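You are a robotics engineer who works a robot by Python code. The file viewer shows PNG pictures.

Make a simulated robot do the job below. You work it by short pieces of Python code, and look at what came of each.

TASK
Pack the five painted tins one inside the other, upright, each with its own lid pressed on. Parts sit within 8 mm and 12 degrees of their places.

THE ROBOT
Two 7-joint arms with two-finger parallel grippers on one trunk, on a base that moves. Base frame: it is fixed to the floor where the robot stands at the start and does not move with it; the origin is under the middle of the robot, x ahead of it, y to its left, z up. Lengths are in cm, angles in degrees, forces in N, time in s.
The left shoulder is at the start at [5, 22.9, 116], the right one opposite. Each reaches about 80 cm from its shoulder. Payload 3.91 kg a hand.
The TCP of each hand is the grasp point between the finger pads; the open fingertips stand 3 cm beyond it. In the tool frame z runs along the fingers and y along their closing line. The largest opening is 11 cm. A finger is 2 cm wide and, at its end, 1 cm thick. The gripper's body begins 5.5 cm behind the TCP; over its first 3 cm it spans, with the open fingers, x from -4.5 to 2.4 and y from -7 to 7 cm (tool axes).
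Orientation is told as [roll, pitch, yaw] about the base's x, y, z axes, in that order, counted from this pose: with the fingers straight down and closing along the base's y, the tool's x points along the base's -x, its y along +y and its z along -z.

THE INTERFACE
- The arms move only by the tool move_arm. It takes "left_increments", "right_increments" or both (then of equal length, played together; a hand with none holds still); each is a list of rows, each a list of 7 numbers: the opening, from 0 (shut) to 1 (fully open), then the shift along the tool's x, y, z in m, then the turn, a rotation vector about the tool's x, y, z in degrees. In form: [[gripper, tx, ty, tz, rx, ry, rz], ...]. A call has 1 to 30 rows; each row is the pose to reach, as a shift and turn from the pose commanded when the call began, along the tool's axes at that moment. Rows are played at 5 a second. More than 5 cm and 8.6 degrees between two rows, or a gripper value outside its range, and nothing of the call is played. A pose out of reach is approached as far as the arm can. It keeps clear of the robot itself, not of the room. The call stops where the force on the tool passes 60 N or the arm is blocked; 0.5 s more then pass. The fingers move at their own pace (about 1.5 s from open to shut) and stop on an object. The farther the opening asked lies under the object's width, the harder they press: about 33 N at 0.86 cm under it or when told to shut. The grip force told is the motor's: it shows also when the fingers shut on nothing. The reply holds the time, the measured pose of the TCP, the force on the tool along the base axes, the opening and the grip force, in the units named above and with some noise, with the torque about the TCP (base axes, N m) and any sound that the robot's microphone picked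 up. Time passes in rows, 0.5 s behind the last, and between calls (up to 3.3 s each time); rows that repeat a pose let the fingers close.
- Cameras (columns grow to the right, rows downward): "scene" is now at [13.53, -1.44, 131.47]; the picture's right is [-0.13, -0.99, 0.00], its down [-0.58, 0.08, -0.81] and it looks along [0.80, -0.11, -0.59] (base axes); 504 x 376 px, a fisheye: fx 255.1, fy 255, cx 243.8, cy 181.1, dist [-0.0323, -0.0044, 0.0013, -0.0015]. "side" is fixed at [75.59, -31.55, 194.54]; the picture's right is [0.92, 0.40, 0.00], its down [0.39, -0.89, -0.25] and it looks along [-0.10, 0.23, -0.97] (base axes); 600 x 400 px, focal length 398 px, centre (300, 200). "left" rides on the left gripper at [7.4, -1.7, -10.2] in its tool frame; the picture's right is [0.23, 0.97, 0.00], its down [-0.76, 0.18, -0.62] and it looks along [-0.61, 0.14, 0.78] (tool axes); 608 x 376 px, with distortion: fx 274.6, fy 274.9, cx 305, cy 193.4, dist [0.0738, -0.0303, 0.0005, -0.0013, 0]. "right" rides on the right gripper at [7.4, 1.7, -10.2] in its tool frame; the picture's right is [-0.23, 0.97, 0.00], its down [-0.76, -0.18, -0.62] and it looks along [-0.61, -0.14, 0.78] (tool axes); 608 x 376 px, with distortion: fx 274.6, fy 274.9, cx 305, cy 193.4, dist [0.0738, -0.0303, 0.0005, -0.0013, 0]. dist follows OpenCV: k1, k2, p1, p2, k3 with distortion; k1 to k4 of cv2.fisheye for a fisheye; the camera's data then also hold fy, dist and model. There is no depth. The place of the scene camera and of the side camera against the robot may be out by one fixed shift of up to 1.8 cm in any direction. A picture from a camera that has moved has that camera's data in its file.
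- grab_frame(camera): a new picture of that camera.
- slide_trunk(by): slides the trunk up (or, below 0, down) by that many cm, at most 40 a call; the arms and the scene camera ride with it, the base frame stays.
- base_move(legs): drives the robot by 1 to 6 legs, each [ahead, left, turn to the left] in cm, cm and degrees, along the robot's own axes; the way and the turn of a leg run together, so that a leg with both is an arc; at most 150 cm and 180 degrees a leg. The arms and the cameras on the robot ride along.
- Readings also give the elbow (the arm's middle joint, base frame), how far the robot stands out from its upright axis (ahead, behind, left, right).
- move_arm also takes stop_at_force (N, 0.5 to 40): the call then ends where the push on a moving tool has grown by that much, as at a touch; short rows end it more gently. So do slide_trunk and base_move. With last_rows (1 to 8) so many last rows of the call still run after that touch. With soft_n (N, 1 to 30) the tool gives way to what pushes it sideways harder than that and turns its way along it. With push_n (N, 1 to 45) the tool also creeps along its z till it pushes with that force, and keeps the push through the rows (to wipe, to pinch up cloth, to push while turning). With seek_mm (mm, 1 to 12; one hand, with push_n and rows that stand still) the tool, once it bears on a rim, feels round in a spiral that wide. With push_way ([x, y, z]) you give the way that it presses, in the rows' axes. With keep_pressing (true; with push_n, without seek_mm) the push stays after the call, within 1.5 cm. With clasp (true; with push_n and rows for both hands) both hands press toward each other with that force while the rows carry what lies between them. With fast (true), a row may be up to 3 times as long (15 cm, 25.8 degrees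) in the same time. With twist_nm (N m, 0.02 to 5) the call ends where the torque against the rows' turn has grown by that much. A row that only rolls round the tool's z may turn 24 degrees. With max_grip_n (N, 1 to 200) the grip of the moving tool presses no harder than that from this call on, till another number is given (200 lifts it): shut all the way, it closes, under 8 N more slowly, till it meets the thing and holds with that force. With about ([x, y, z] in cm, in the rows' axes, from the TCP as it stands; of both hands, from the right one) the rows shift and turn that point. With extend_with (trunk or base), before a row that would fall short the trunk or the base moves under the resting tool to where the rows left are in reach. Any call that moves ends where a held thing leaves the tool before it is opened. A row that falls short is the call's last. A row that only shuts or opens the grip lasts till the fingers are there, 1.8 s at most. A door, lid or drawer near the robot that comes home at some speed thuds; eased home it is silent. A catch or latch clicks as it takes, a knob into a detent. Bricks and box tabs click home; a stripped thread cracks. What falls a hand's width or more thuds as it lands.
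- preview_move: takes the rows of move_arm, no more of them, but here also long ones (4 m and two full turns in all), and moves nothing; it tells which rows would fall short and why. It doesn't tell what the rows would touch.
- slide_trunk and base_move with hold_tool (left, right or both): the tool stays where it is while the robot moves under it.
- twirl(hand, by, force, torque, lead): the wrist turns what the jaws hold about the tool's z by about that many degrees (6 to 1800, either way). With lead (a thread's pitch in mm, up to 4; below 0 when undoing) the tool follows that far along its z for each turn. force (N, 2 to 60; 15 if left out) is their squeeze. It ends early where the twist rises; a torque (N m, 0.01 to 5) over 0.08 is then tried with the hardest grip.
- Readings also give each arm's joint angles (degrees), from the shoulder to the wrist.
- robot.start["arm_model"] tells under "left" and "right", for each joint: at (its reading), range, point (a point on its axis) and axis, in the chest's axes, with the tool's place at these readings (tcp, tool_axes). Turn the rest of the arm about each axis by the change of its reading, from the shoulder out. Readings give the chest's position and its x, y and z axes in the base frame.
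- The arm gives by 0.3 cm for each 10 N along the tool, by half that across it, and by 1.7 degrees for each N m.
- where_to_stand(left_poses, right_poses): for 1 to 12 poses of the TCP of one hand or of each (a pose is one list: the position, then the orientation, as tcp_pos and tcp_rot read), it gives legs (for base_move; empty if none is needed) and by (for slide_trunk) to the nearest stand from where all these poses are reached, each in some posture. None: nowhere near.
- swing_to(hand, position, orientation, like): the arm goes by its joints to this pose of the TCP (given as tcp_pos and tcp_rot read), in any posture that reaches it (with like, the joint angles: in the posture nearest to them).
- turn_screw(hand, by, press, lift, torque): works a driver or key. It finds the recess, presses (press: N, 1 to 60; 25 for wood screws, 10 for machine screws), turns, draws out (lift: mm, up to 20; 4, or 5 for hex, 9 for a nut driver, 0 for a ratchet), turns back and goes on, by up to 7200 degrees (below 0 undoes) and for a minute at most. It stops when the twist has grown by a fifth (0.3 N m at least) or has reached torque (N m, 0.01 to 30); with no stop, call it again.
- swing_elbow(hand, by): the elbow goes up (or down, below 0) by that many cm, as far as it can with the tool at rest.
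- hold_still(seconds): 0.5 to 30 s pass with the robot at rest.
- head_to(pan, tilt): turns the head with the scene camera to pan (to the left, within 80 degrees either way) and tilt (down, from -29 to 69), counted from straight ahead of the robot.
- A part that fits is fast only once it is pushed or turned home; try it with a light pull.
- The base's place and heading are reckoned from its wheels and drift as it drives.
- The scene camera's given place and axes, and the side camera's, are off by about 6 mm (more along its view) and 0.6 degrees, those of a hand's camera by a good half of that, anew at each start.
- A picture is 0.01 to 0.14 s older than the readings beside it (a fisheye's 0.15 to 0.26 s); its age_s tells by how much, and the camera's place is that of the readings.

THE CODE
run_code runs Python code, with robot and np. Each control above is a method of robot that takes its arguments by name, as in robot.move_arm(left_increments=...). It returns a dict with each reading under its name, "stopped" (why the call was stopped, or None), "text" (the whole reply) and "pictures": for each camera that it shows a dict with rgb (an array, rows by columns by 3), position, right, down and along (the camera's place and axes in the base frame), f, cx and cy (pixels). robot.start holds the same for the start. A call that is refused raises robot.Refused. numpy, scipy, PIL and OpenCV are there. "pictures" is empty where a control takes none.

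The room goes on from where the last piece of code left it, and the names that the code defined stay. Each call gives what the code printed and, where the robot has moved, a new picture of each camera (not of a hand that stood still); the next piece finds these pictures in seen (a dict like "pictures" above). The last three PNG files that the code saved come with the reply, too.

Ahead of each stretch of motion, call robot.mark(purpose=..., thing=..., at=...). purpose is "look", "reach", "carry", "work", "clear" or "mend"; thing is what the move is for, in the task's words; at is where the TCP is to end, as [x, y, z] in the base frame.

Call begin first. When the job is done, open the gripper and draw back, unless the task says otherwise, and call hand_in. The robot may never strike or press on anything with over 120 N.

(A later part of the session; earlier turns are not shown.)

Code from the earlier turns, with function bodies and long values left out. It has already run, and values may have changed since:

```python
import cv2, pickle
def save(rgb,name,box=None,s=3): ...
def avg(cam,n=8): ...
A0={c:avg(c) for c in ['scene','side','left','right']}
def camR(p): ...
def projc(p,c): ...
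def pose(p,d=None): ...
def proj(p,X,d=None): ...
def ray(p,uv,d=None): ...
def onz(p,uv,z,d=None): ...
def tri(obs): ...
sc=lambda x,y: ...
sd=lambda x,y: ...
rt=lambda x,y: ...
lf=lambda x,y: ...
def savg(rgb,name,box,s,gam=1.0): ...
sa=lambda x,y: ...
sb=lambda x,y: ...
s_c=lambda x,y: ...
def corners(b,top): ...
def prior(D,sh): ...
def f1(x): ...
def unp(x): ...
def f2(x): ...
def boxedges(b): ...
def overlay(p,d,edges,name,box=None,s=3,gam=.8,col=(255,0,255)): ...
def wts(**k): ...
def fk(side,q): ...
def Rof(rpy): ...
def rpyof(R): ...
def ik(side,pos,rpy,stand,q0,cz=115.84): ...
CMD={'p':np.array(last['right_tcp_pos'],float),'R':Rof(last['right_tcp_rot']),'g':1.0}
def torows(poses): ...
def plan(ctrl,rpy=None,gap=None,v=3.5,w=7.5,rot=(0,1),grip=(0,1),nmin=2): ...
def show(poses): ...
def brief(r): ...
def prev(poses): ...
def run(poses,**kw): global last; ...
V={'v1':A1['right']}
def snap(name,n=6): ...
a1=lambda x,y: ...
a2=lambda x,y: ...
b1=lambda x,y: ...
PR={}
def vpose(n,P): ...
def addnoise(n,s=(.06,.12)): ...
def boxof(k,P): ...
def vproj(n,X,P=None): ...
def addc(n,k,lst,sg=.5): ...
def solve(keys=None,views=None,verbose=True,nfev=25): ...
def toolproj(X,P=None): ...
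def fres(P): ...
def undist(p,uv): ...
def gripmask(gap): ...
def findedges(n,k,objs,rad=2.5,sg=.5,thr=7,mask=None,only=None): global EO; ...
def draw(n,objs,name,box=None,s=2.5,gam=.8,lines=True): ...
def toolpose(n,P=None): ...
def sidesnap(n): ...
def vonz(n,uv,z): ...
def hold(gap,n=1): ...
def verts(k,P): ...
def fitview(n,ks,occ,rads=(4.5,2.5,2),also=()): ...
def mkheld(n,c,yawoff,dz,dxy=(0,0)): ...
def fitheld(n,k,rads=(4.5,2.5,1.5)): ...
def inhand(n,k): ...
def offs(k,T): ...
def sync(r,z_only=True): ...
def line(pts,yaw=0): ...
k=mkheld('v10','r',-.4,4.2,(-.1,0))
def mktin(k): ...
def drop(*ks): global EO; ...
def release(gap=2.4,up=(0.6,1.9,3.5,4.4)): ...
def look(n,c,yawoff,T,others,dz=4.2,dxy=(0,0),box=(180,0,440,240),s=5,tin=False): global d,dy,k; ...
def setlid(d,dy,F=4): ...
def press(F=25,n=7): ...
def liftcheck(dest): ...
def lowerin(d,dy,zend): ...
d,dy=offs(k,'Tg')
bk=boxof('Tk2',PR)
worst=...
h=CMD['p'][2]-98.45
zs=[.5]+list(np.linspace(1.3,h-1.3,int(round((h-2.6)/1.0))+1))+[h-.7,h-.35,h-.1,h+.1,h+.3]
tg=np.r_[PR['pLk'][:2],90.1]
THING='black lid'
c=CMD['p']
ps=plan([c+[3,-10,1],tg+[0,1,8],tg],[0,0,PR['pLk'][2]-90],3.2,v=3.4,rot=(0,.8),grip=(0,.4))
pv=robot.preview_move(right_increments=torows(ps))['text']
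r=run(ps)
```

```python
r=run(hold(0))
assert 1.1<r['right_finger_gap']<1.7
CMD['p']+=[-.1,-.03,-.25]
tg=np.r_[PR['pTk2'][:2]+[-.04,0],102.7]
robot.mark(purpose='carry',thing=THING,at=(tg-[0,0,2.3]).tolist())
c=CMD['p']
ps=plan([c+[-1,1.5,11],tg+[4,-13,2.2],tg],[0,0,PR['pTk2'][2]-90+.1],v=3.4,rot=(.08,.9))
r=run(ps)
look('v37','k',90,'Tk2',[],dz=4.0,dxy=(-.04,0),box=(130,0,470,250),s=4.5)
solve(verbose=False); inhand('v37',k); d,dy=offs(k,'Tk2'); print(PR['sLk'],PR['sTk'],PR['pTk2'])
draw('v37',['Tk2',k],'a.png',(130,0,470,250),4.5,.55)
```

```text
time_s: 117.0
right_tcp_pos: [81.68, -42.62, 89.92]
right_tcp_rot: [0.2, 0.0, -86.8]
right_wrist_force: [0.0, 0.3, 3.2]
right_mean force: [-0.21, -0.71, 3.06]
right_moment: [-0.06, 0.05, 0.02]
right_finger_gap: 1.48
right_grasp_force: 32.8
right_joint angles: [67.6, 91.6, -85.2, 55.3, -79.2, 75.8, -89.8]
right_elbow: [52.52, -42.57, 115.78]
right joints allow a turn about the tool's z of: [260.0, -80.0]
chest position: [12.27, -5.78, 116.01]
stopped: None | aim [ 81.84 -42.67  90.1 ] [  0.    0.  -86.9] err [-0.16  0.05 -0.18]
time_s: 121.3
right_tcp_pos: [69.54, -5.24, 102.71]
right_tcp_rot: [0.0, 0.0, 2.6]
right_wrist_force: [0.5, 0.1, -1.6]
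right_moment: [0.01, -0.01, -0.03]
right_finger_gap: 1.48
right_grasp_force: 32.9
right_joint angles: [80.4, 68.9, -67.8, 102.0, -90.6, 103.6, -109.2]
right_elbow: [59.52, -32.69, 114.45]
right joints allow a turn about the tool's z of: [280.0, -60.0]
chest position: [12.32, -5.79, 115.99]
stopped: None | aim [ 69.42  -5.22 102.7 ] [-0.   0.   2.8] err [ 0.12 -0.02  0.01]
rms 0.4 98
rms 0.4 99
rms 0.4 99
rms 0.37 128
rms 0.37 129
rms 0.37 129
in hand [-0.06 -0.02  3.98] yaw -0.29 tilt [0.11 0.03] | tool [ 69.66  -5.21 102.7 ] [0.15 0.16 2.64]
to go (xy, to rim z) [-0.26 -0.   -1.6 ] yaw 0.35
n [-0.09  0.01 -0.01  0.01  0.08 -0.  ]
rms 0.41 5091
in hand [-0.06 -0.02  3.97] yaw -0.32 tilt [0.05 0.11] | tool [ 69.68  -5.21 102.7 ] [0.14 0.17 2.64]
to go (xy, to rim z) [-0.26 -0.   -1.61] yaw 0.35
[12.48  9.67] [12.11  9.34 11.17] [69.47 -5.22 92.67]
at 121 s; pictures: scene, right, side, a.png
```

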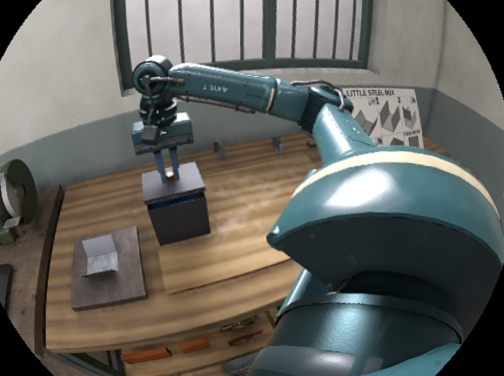

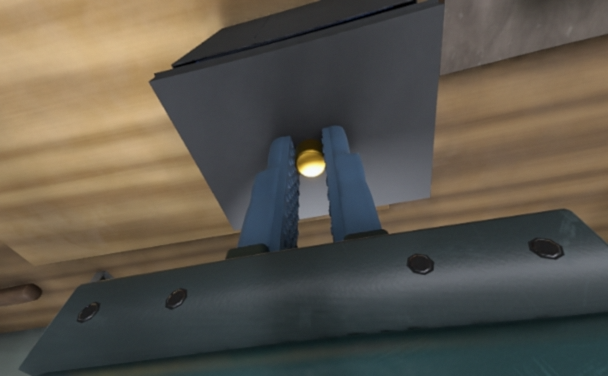

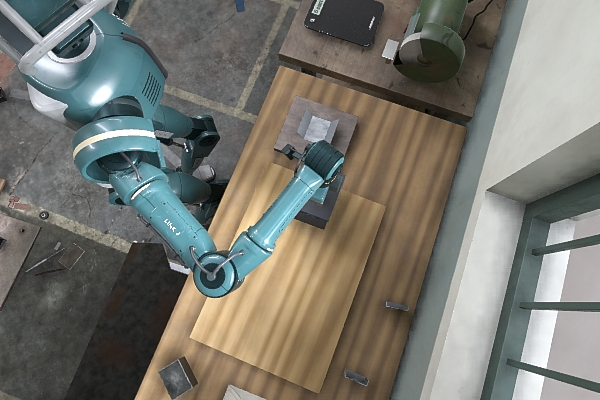

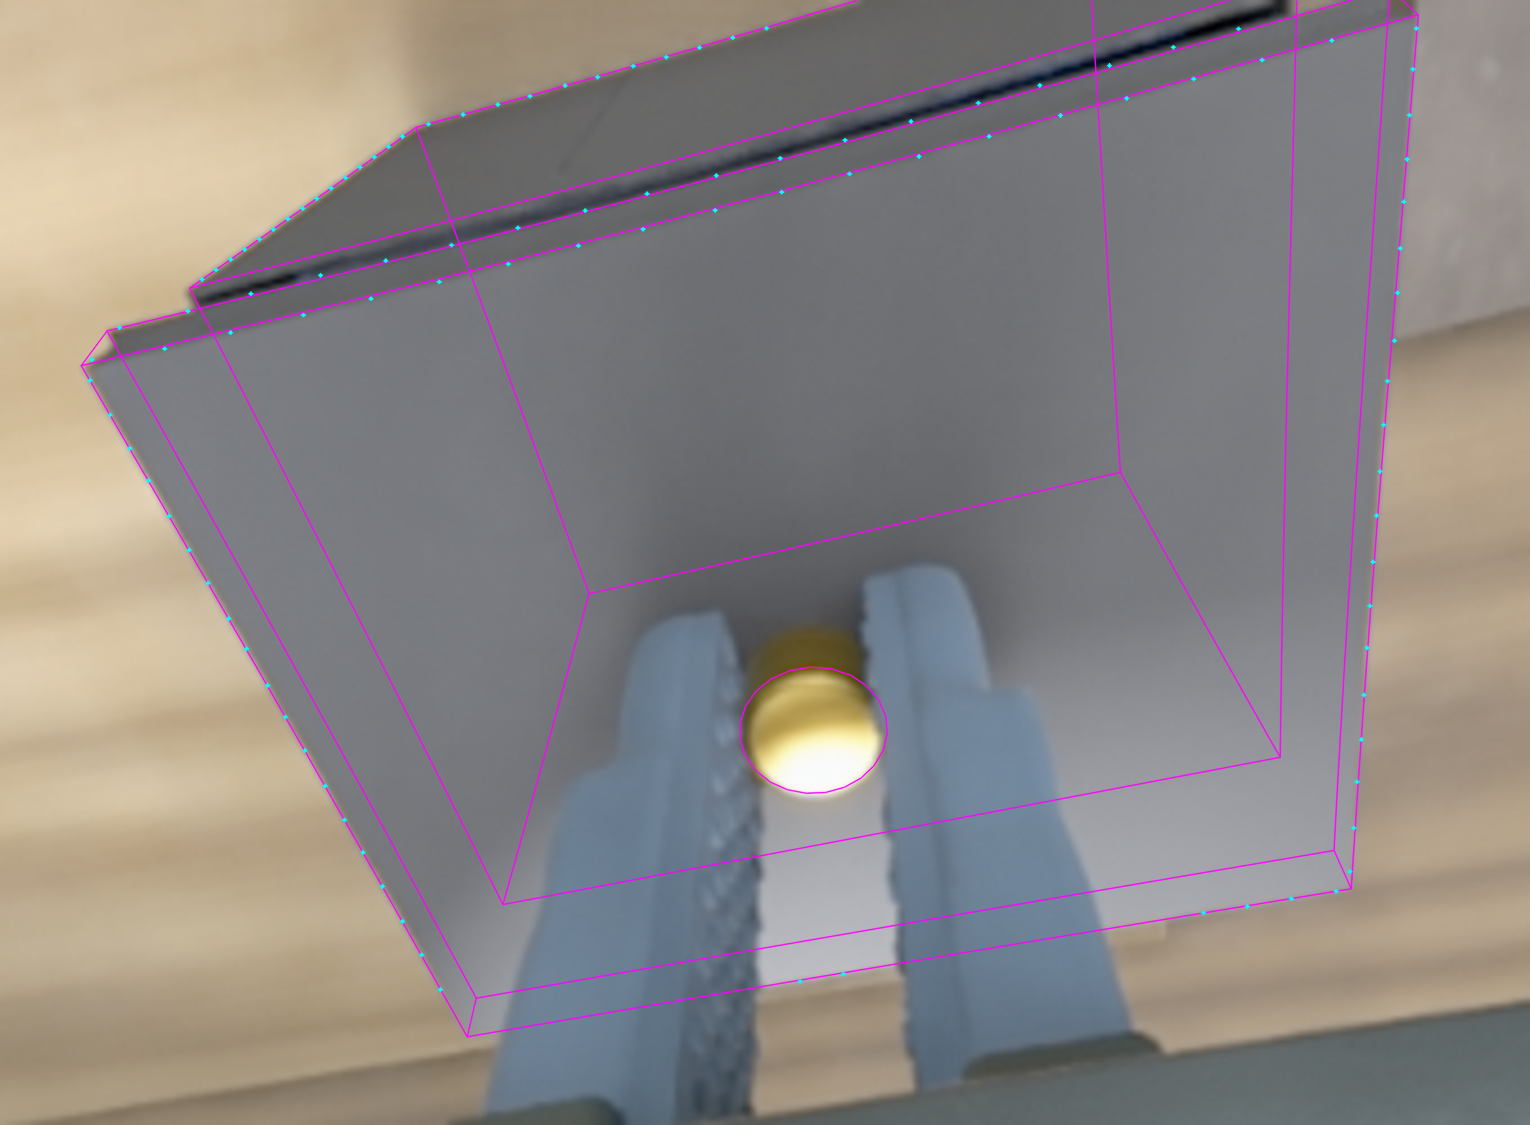

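```python
r=setlid(d*[.8,1,1],dy*.8)
drop(k)
look('v38','k',89.7,'Tk2',[],dz=4.0,dxy=(-.06,0),box=(130,0,470,250),s=3.5)
```

```text
time_s: 123.2
right_tcp_pos: [69.38, -5.07, 100.92]
right_tcp_rot: [-0.1, -0.3, 3.1]
right_wrist_force: [0.2, -0.3, -1.8]
right_moment: [-0.03, 0.04, 0.01]
right_finger_gap: 1.48
right_grasp_force: 33.4
right_joint angles: [78.3, 69.3, -68.6, 103.2, -91.9, 101.2, -109.1]
right_elbow: [59.3, -32.92, 114.29]
right joints allow a turn about the tool's z of: [280.0, -60.0]
chest position: [12.32, -5.79, 115.99]
stopped in row 7 (right hand): the force on the tool changed by as much as was asked; the commanded pose now lies on the row's line, as far along as the tool got
stopped: stopped in row 7 (right hand): the force on the tool changed by as much as was asked; the commanded pose now lies on the row's line, as far along as the tool got | aim [ 69.21  -5.22 100.19] [-0.    0.    3.08] err [0.17 0.15 0.73]
rms 0.34 83
rms 0.34 83
rms 0.34 83
rms 0.29 113
rms 0.29 113
rms 0.29 113
in hand [-0.07 -0.03  3.97] yaw -0.33 tilt [-0.16 -0.25] | tool [ 69.4   -5.14 100.85] [-0.09 -0.1   2.99]
to go (xy, to rim z) [-0.02 -0.05  0.25] yaw 0.01
n [-0.06 -0.01 -0.01  0.02  0.08  0.  ]
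at 123 s; pictures: scene, right, side, a.png
```

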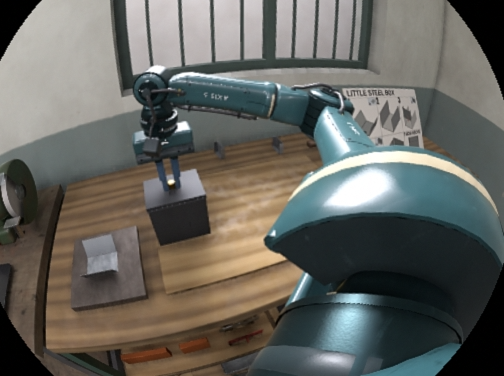

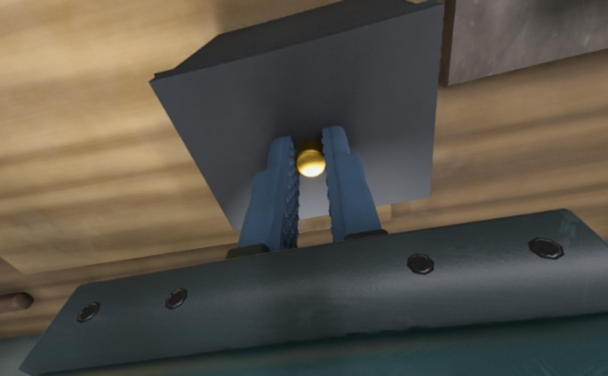

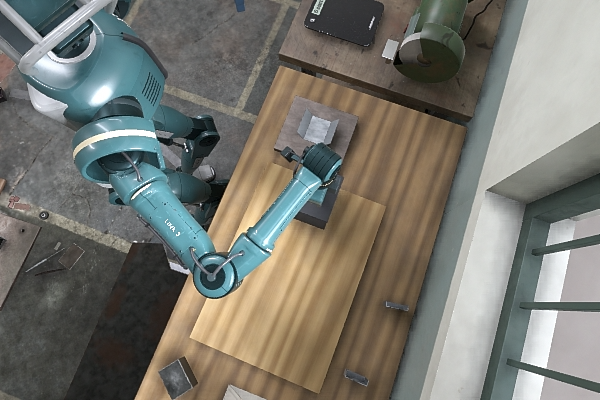

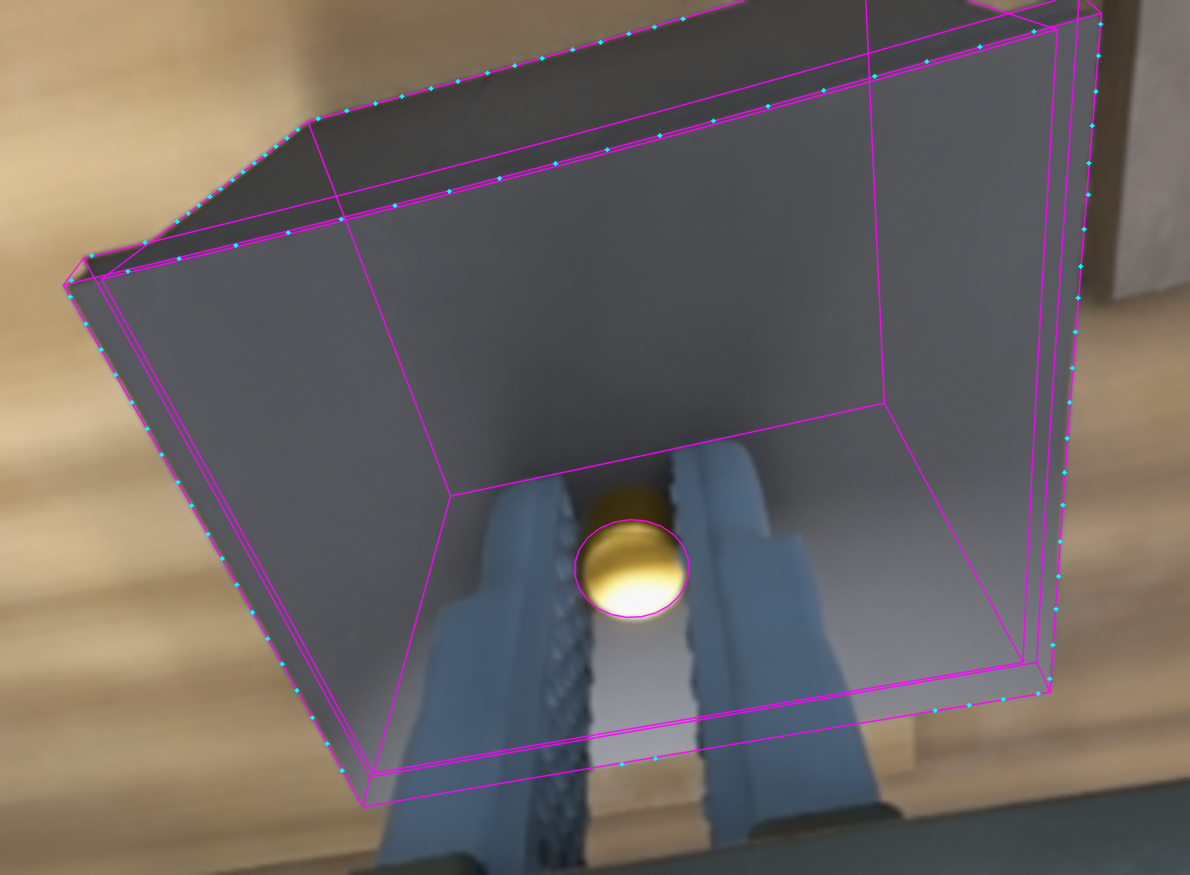

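```python
drop(k)
r=run(line([[-.03,-.08,-z] for z in(.03,.2,.4,.6)]),stop_at_force=7); sync(r)
look('v39','k',89.7,'Tk2',[],dz=4.0,dxy=(-.06,0),box=(130,0,470,250),s=3.5)
```

```text
time_s: 124.3
right_tcp_pos: [69.21, -5.25, 100.43]
right_tcp_rot: [0.2, -0.1, 3.0]
right_wrist_force: [3.0, 0.5, 0.5]
right_moment: [-0.02, 0.0, 0.05]
right_finger_gap: 1.48
right_grasp_force: 33.3
right_joint angles: [77.5, 69.8, -68.7, 103.5, -92.0, 100.1, -109.2]
right_elbow: [59.19, -33.08, 113.96]
right joints allow a turn about the tool's z of: [280.0, -60.0]
chest position: [12.33, -5.78, 115.99]
stopped: None | aim [ 69.18  -5.3  100.32] [-0.    0.    3.08] err [0.03 0.05 0.11]
rms 0.87 84
rms 0.37 84
rms 0.33 83
rms 0.27 113
rms 0.28 112
rms 0.28 112
in hand [-0.08 -0.02  3.98] yaw -0.44 tilt [ 0.05 -0.36] | tool [ 69.37  -5.22 100.41] [ 0.23 -0.09  3.01]
to go (xy, to rim z) [0.02 0.01 0.7 ] yaw 0.1
n [-0.02  0.02 -0.01  0.02  0.07  0.01]
at 124 s; pictures: scene, right, side, a.png
```

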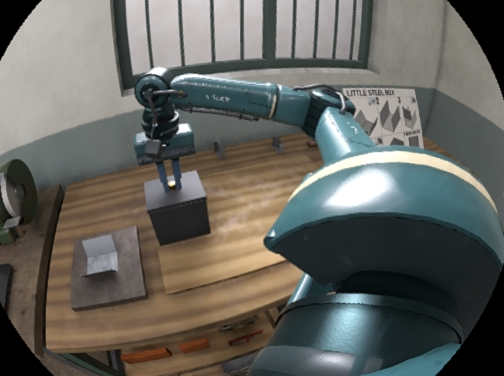

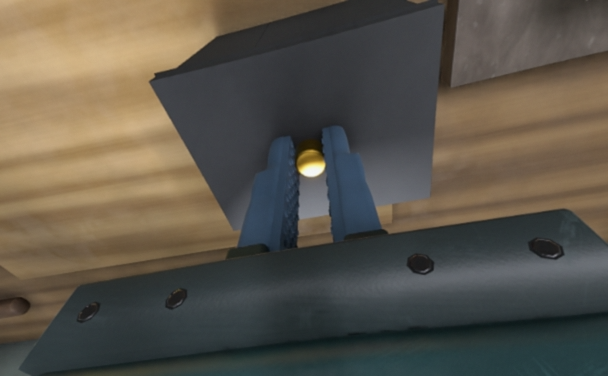

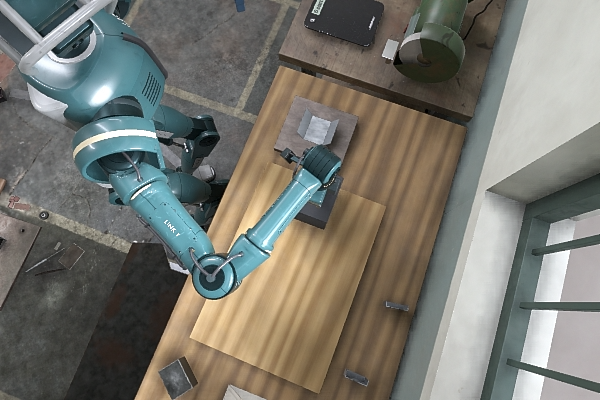

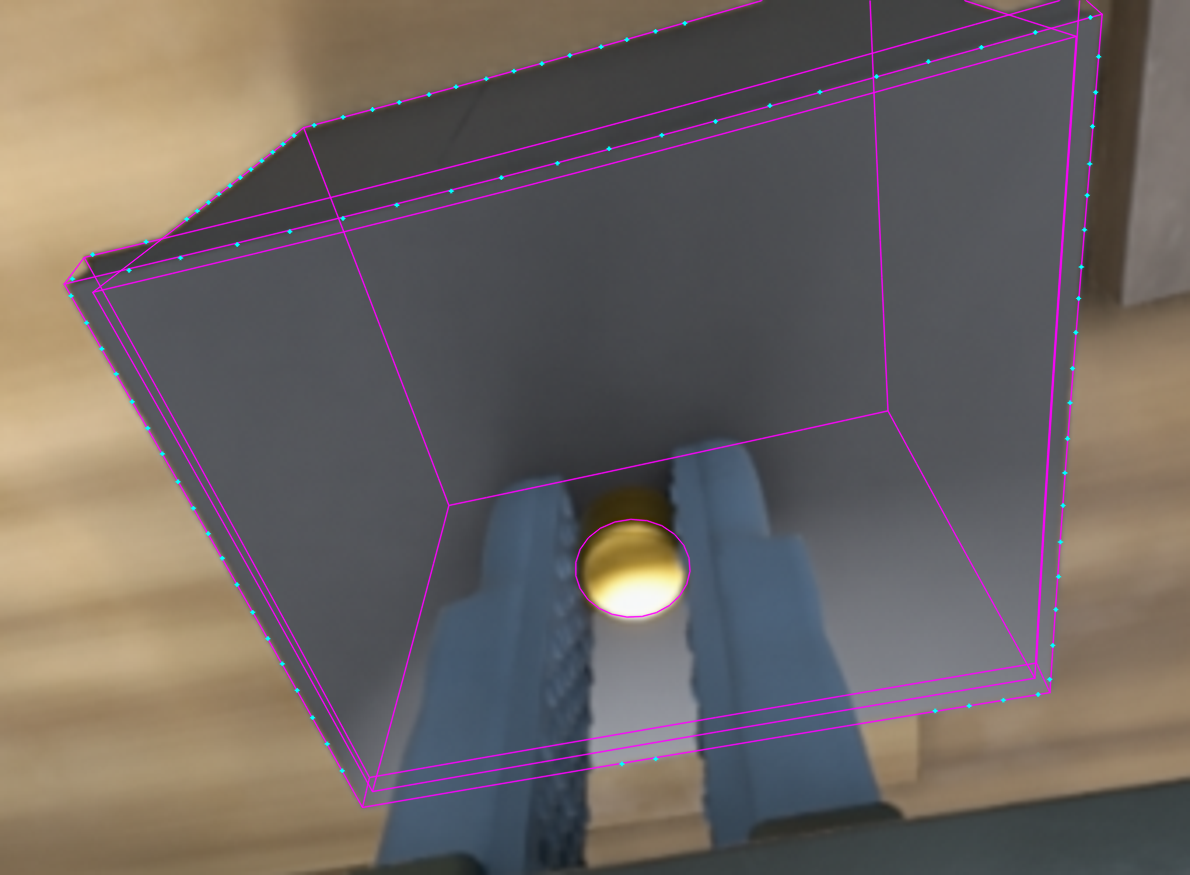

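```python
drop(k)
r=press()
if 'snap' in r['text']:
    robot.mark(purpose='work',thing=THING,at=list(map(float,r['right_tcp_pos'])))
    r=run(line([[0,0,z] for z in(.6,1.1,1.45,1.45,1.45)]))
```

```text
time_s: 125.8
right_tcp_pos: [69.33, -5.29, 100.12]
right_tcp_rot: [0.3, -0.6, 2.9]
right_wrist_force: [5.9, -4.1, 23.8]
right_mean force: [4.21, -2.37, 18.63]
right_moment: [-0.19, -0.03, 0.04]
right_finger_gap: 1.47
right_grasp_force: 32.7
right_joint angles: [77.1, 69.8, -68.6, 103.4, -92.6, 99.6, -109.2]
right_elbow: [59.19, -33.08, 113.96]
right joints allow a turn about the tool's z of: [280.0, -60.0]
chest position: [12.21, -5.9, 116.04]
heard: snap
stopped: None | aim [ 69.18  -5.3  100.32] [-0.    0.    3.08] err [ 0.15  0.01 -0.2 ]
time_s: 126.9
right_tcp_pos: [69.29, -5.33, 100.12]
right_tcp_rot: [0.3, -0.2, 3.1]
right_wrist_force: [2.6, 1.8, -6.3]
right_mean force: [1.45, 1.87, -6.09]
right_moment: [0.08, -0.14, 0.04]
right_finger_gap: 1.47
right_grasp_force: 32.9
right_joint angles: [77.2, 70.0, -68.4, 103.7, -92.1, 100.0, -109.2]
right_elbow: [59.11, -33.41, 114.01]
right joints allow a turn about the tool's z of: [280.0, -60.0]
chest position: [12.31, -5.86, 115.99]
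stopped: None | aim [ 69.18  -5.3  101.77] [-0.    0.    3.08] err [ 0.11 -0.03 -1.65]
at 127 s; pictures: scene, side
```

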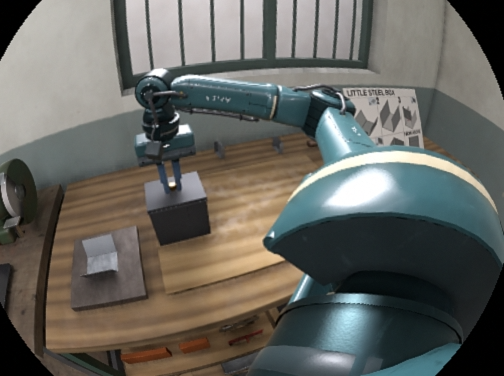

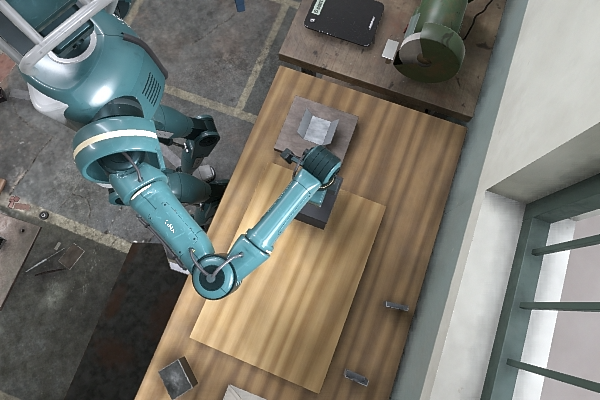

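```python
CMD['p']=np.array([69.22,-5.38,100.35]); c=CMD['p'].copy()
end=np.array([66.,-22.,109.])
robot.mark(purpose='clear',thing=THING,at=end.tolist())
first=hold(3.0); CMD['g']=3/11
r=run(first+plan([c+[0,0,7.5],end],None,11,v=3.2,grip=(0,.8)))
sidesnap('s40'); V['c40']=avg('scene',3); V['c40']['cam']='scene'; PR['nc40']=PR['nc29'].copy()
PR['pLk2']=PR['pTk2'].copy(); PR['zLk2']=PR['zb']+PR['sTk'][2]-.85
draw('c40',['Tk2','Lk2'],'a.png',(125,155,235,260),9,.55)
draw('s40',['Tk2','Lk2'],'b.png',(275,150,360,240),9,.55)
savg(np.concatenate([A0['side']['rgb'][:,130:520],V['s40']['rgb'][:,130:520]],1),'c.png',(0,0,780,400),2,.9)
```

```text
time_s: 130.4
right_tcp_pos: [65.99, -21.92, 108.87]
right_tcp_rot: [0.2, 0.0, 3.0]
right_wrist_force: [-0.4, -0.4, 0.1]
right_moment: [0.01, 0.0, -0.01]
right_finger_gap: 10.96
right_grasp_force: 0.0
right_joint angles: [82.1, 98.4, -60.0, 113.4, -79.5, 109.7, -124.8]
right_elbow: [49.75, -44.9, 117.63]
right joints allow a turn about the tool's z of: [290.0, -40.0]
chest position: [12.42, -5.76, 116.06]
stopped: None | aim [ 66. -22. 109.] [-0.    0.    3.08] err [-0.01  0.08 -0.13]
at 130 s; pictures: scene, right, side, a.png, b.png, c.png
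```

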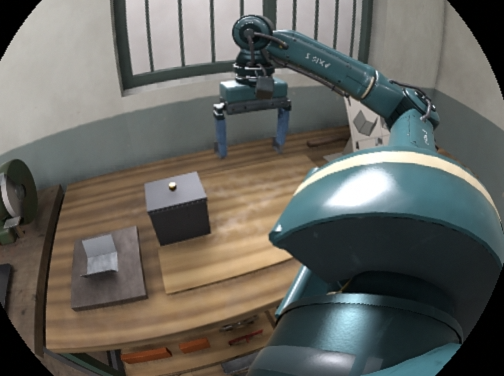

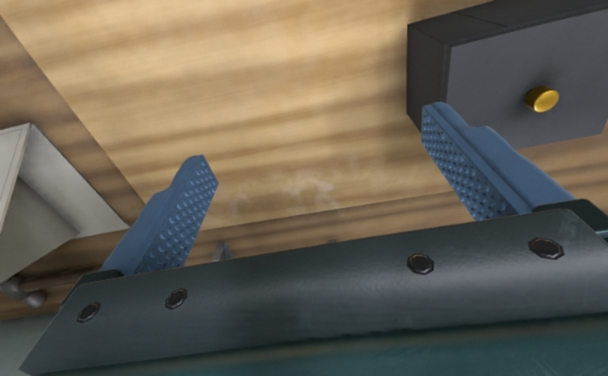

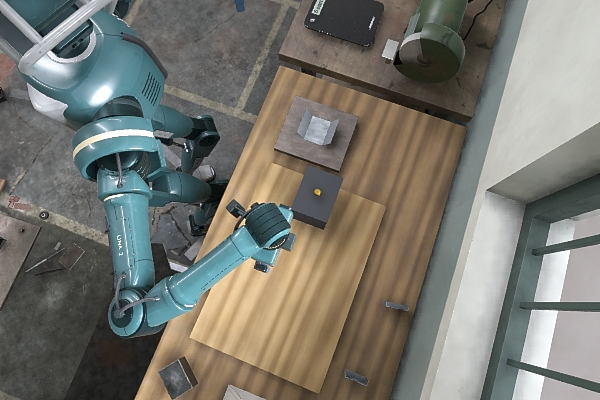

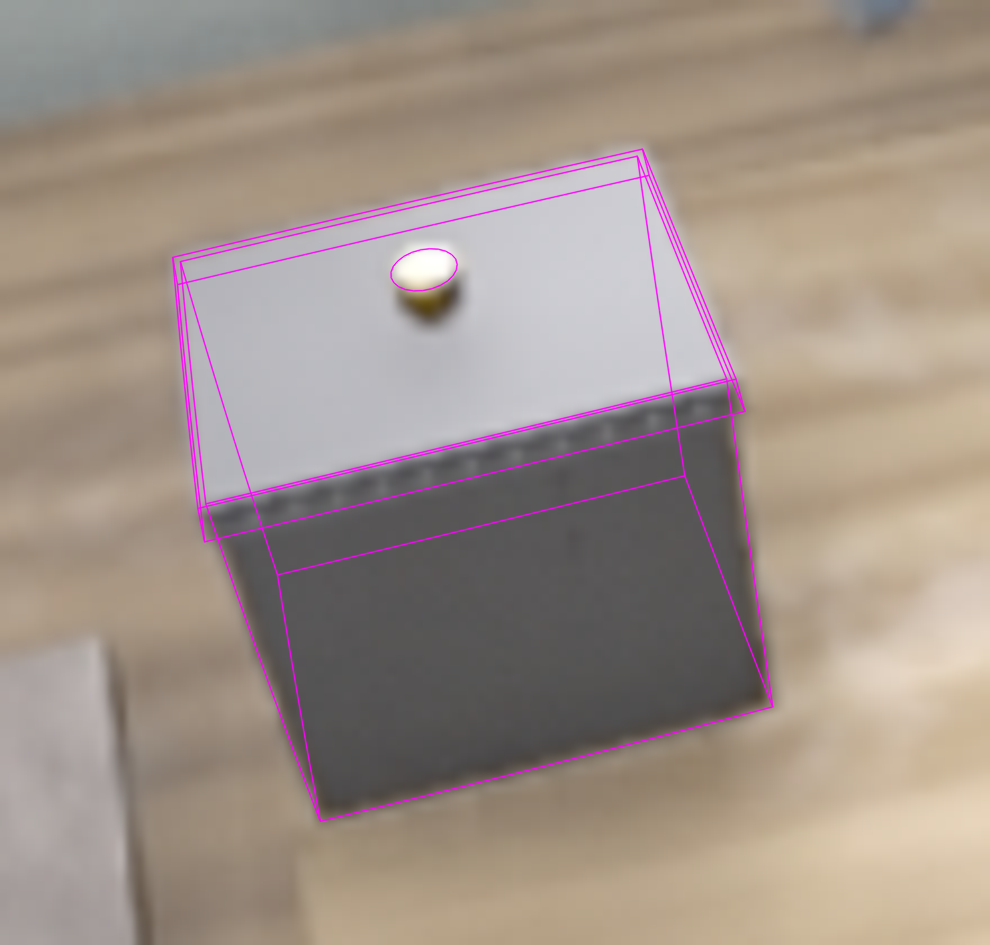

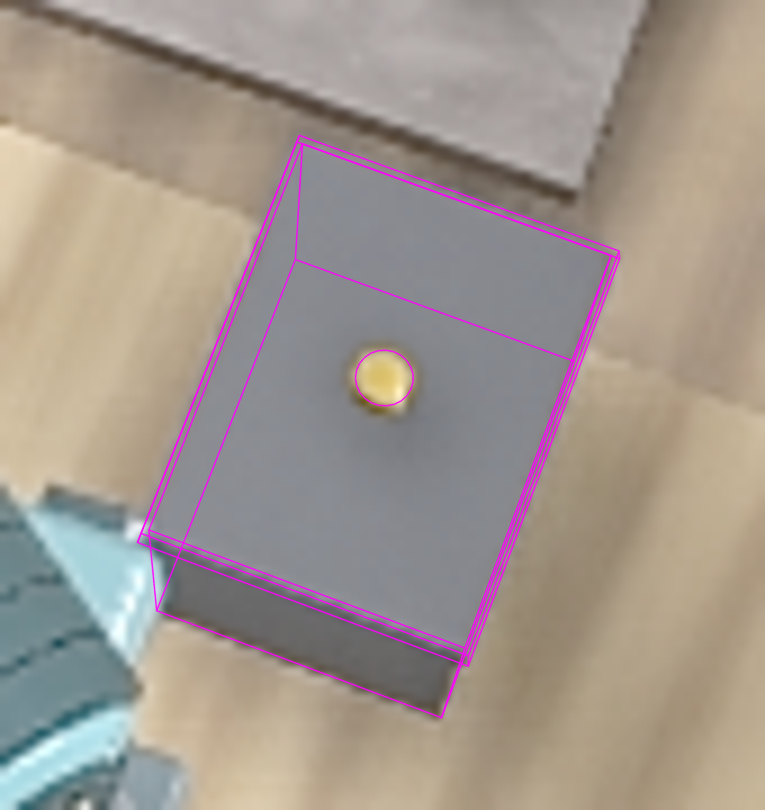

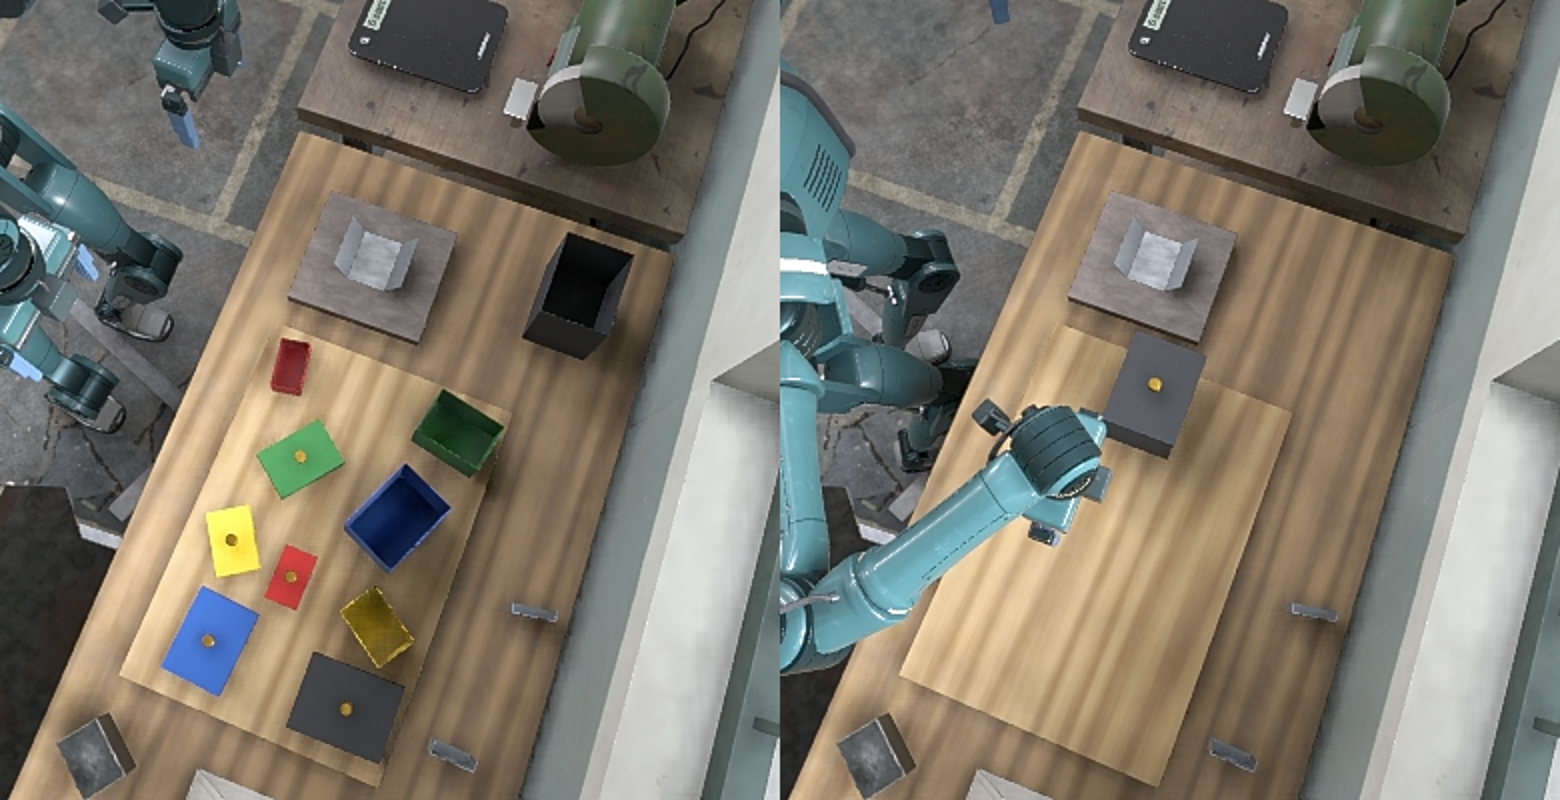

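Request:
hand_in()

```text
Handed in.
```

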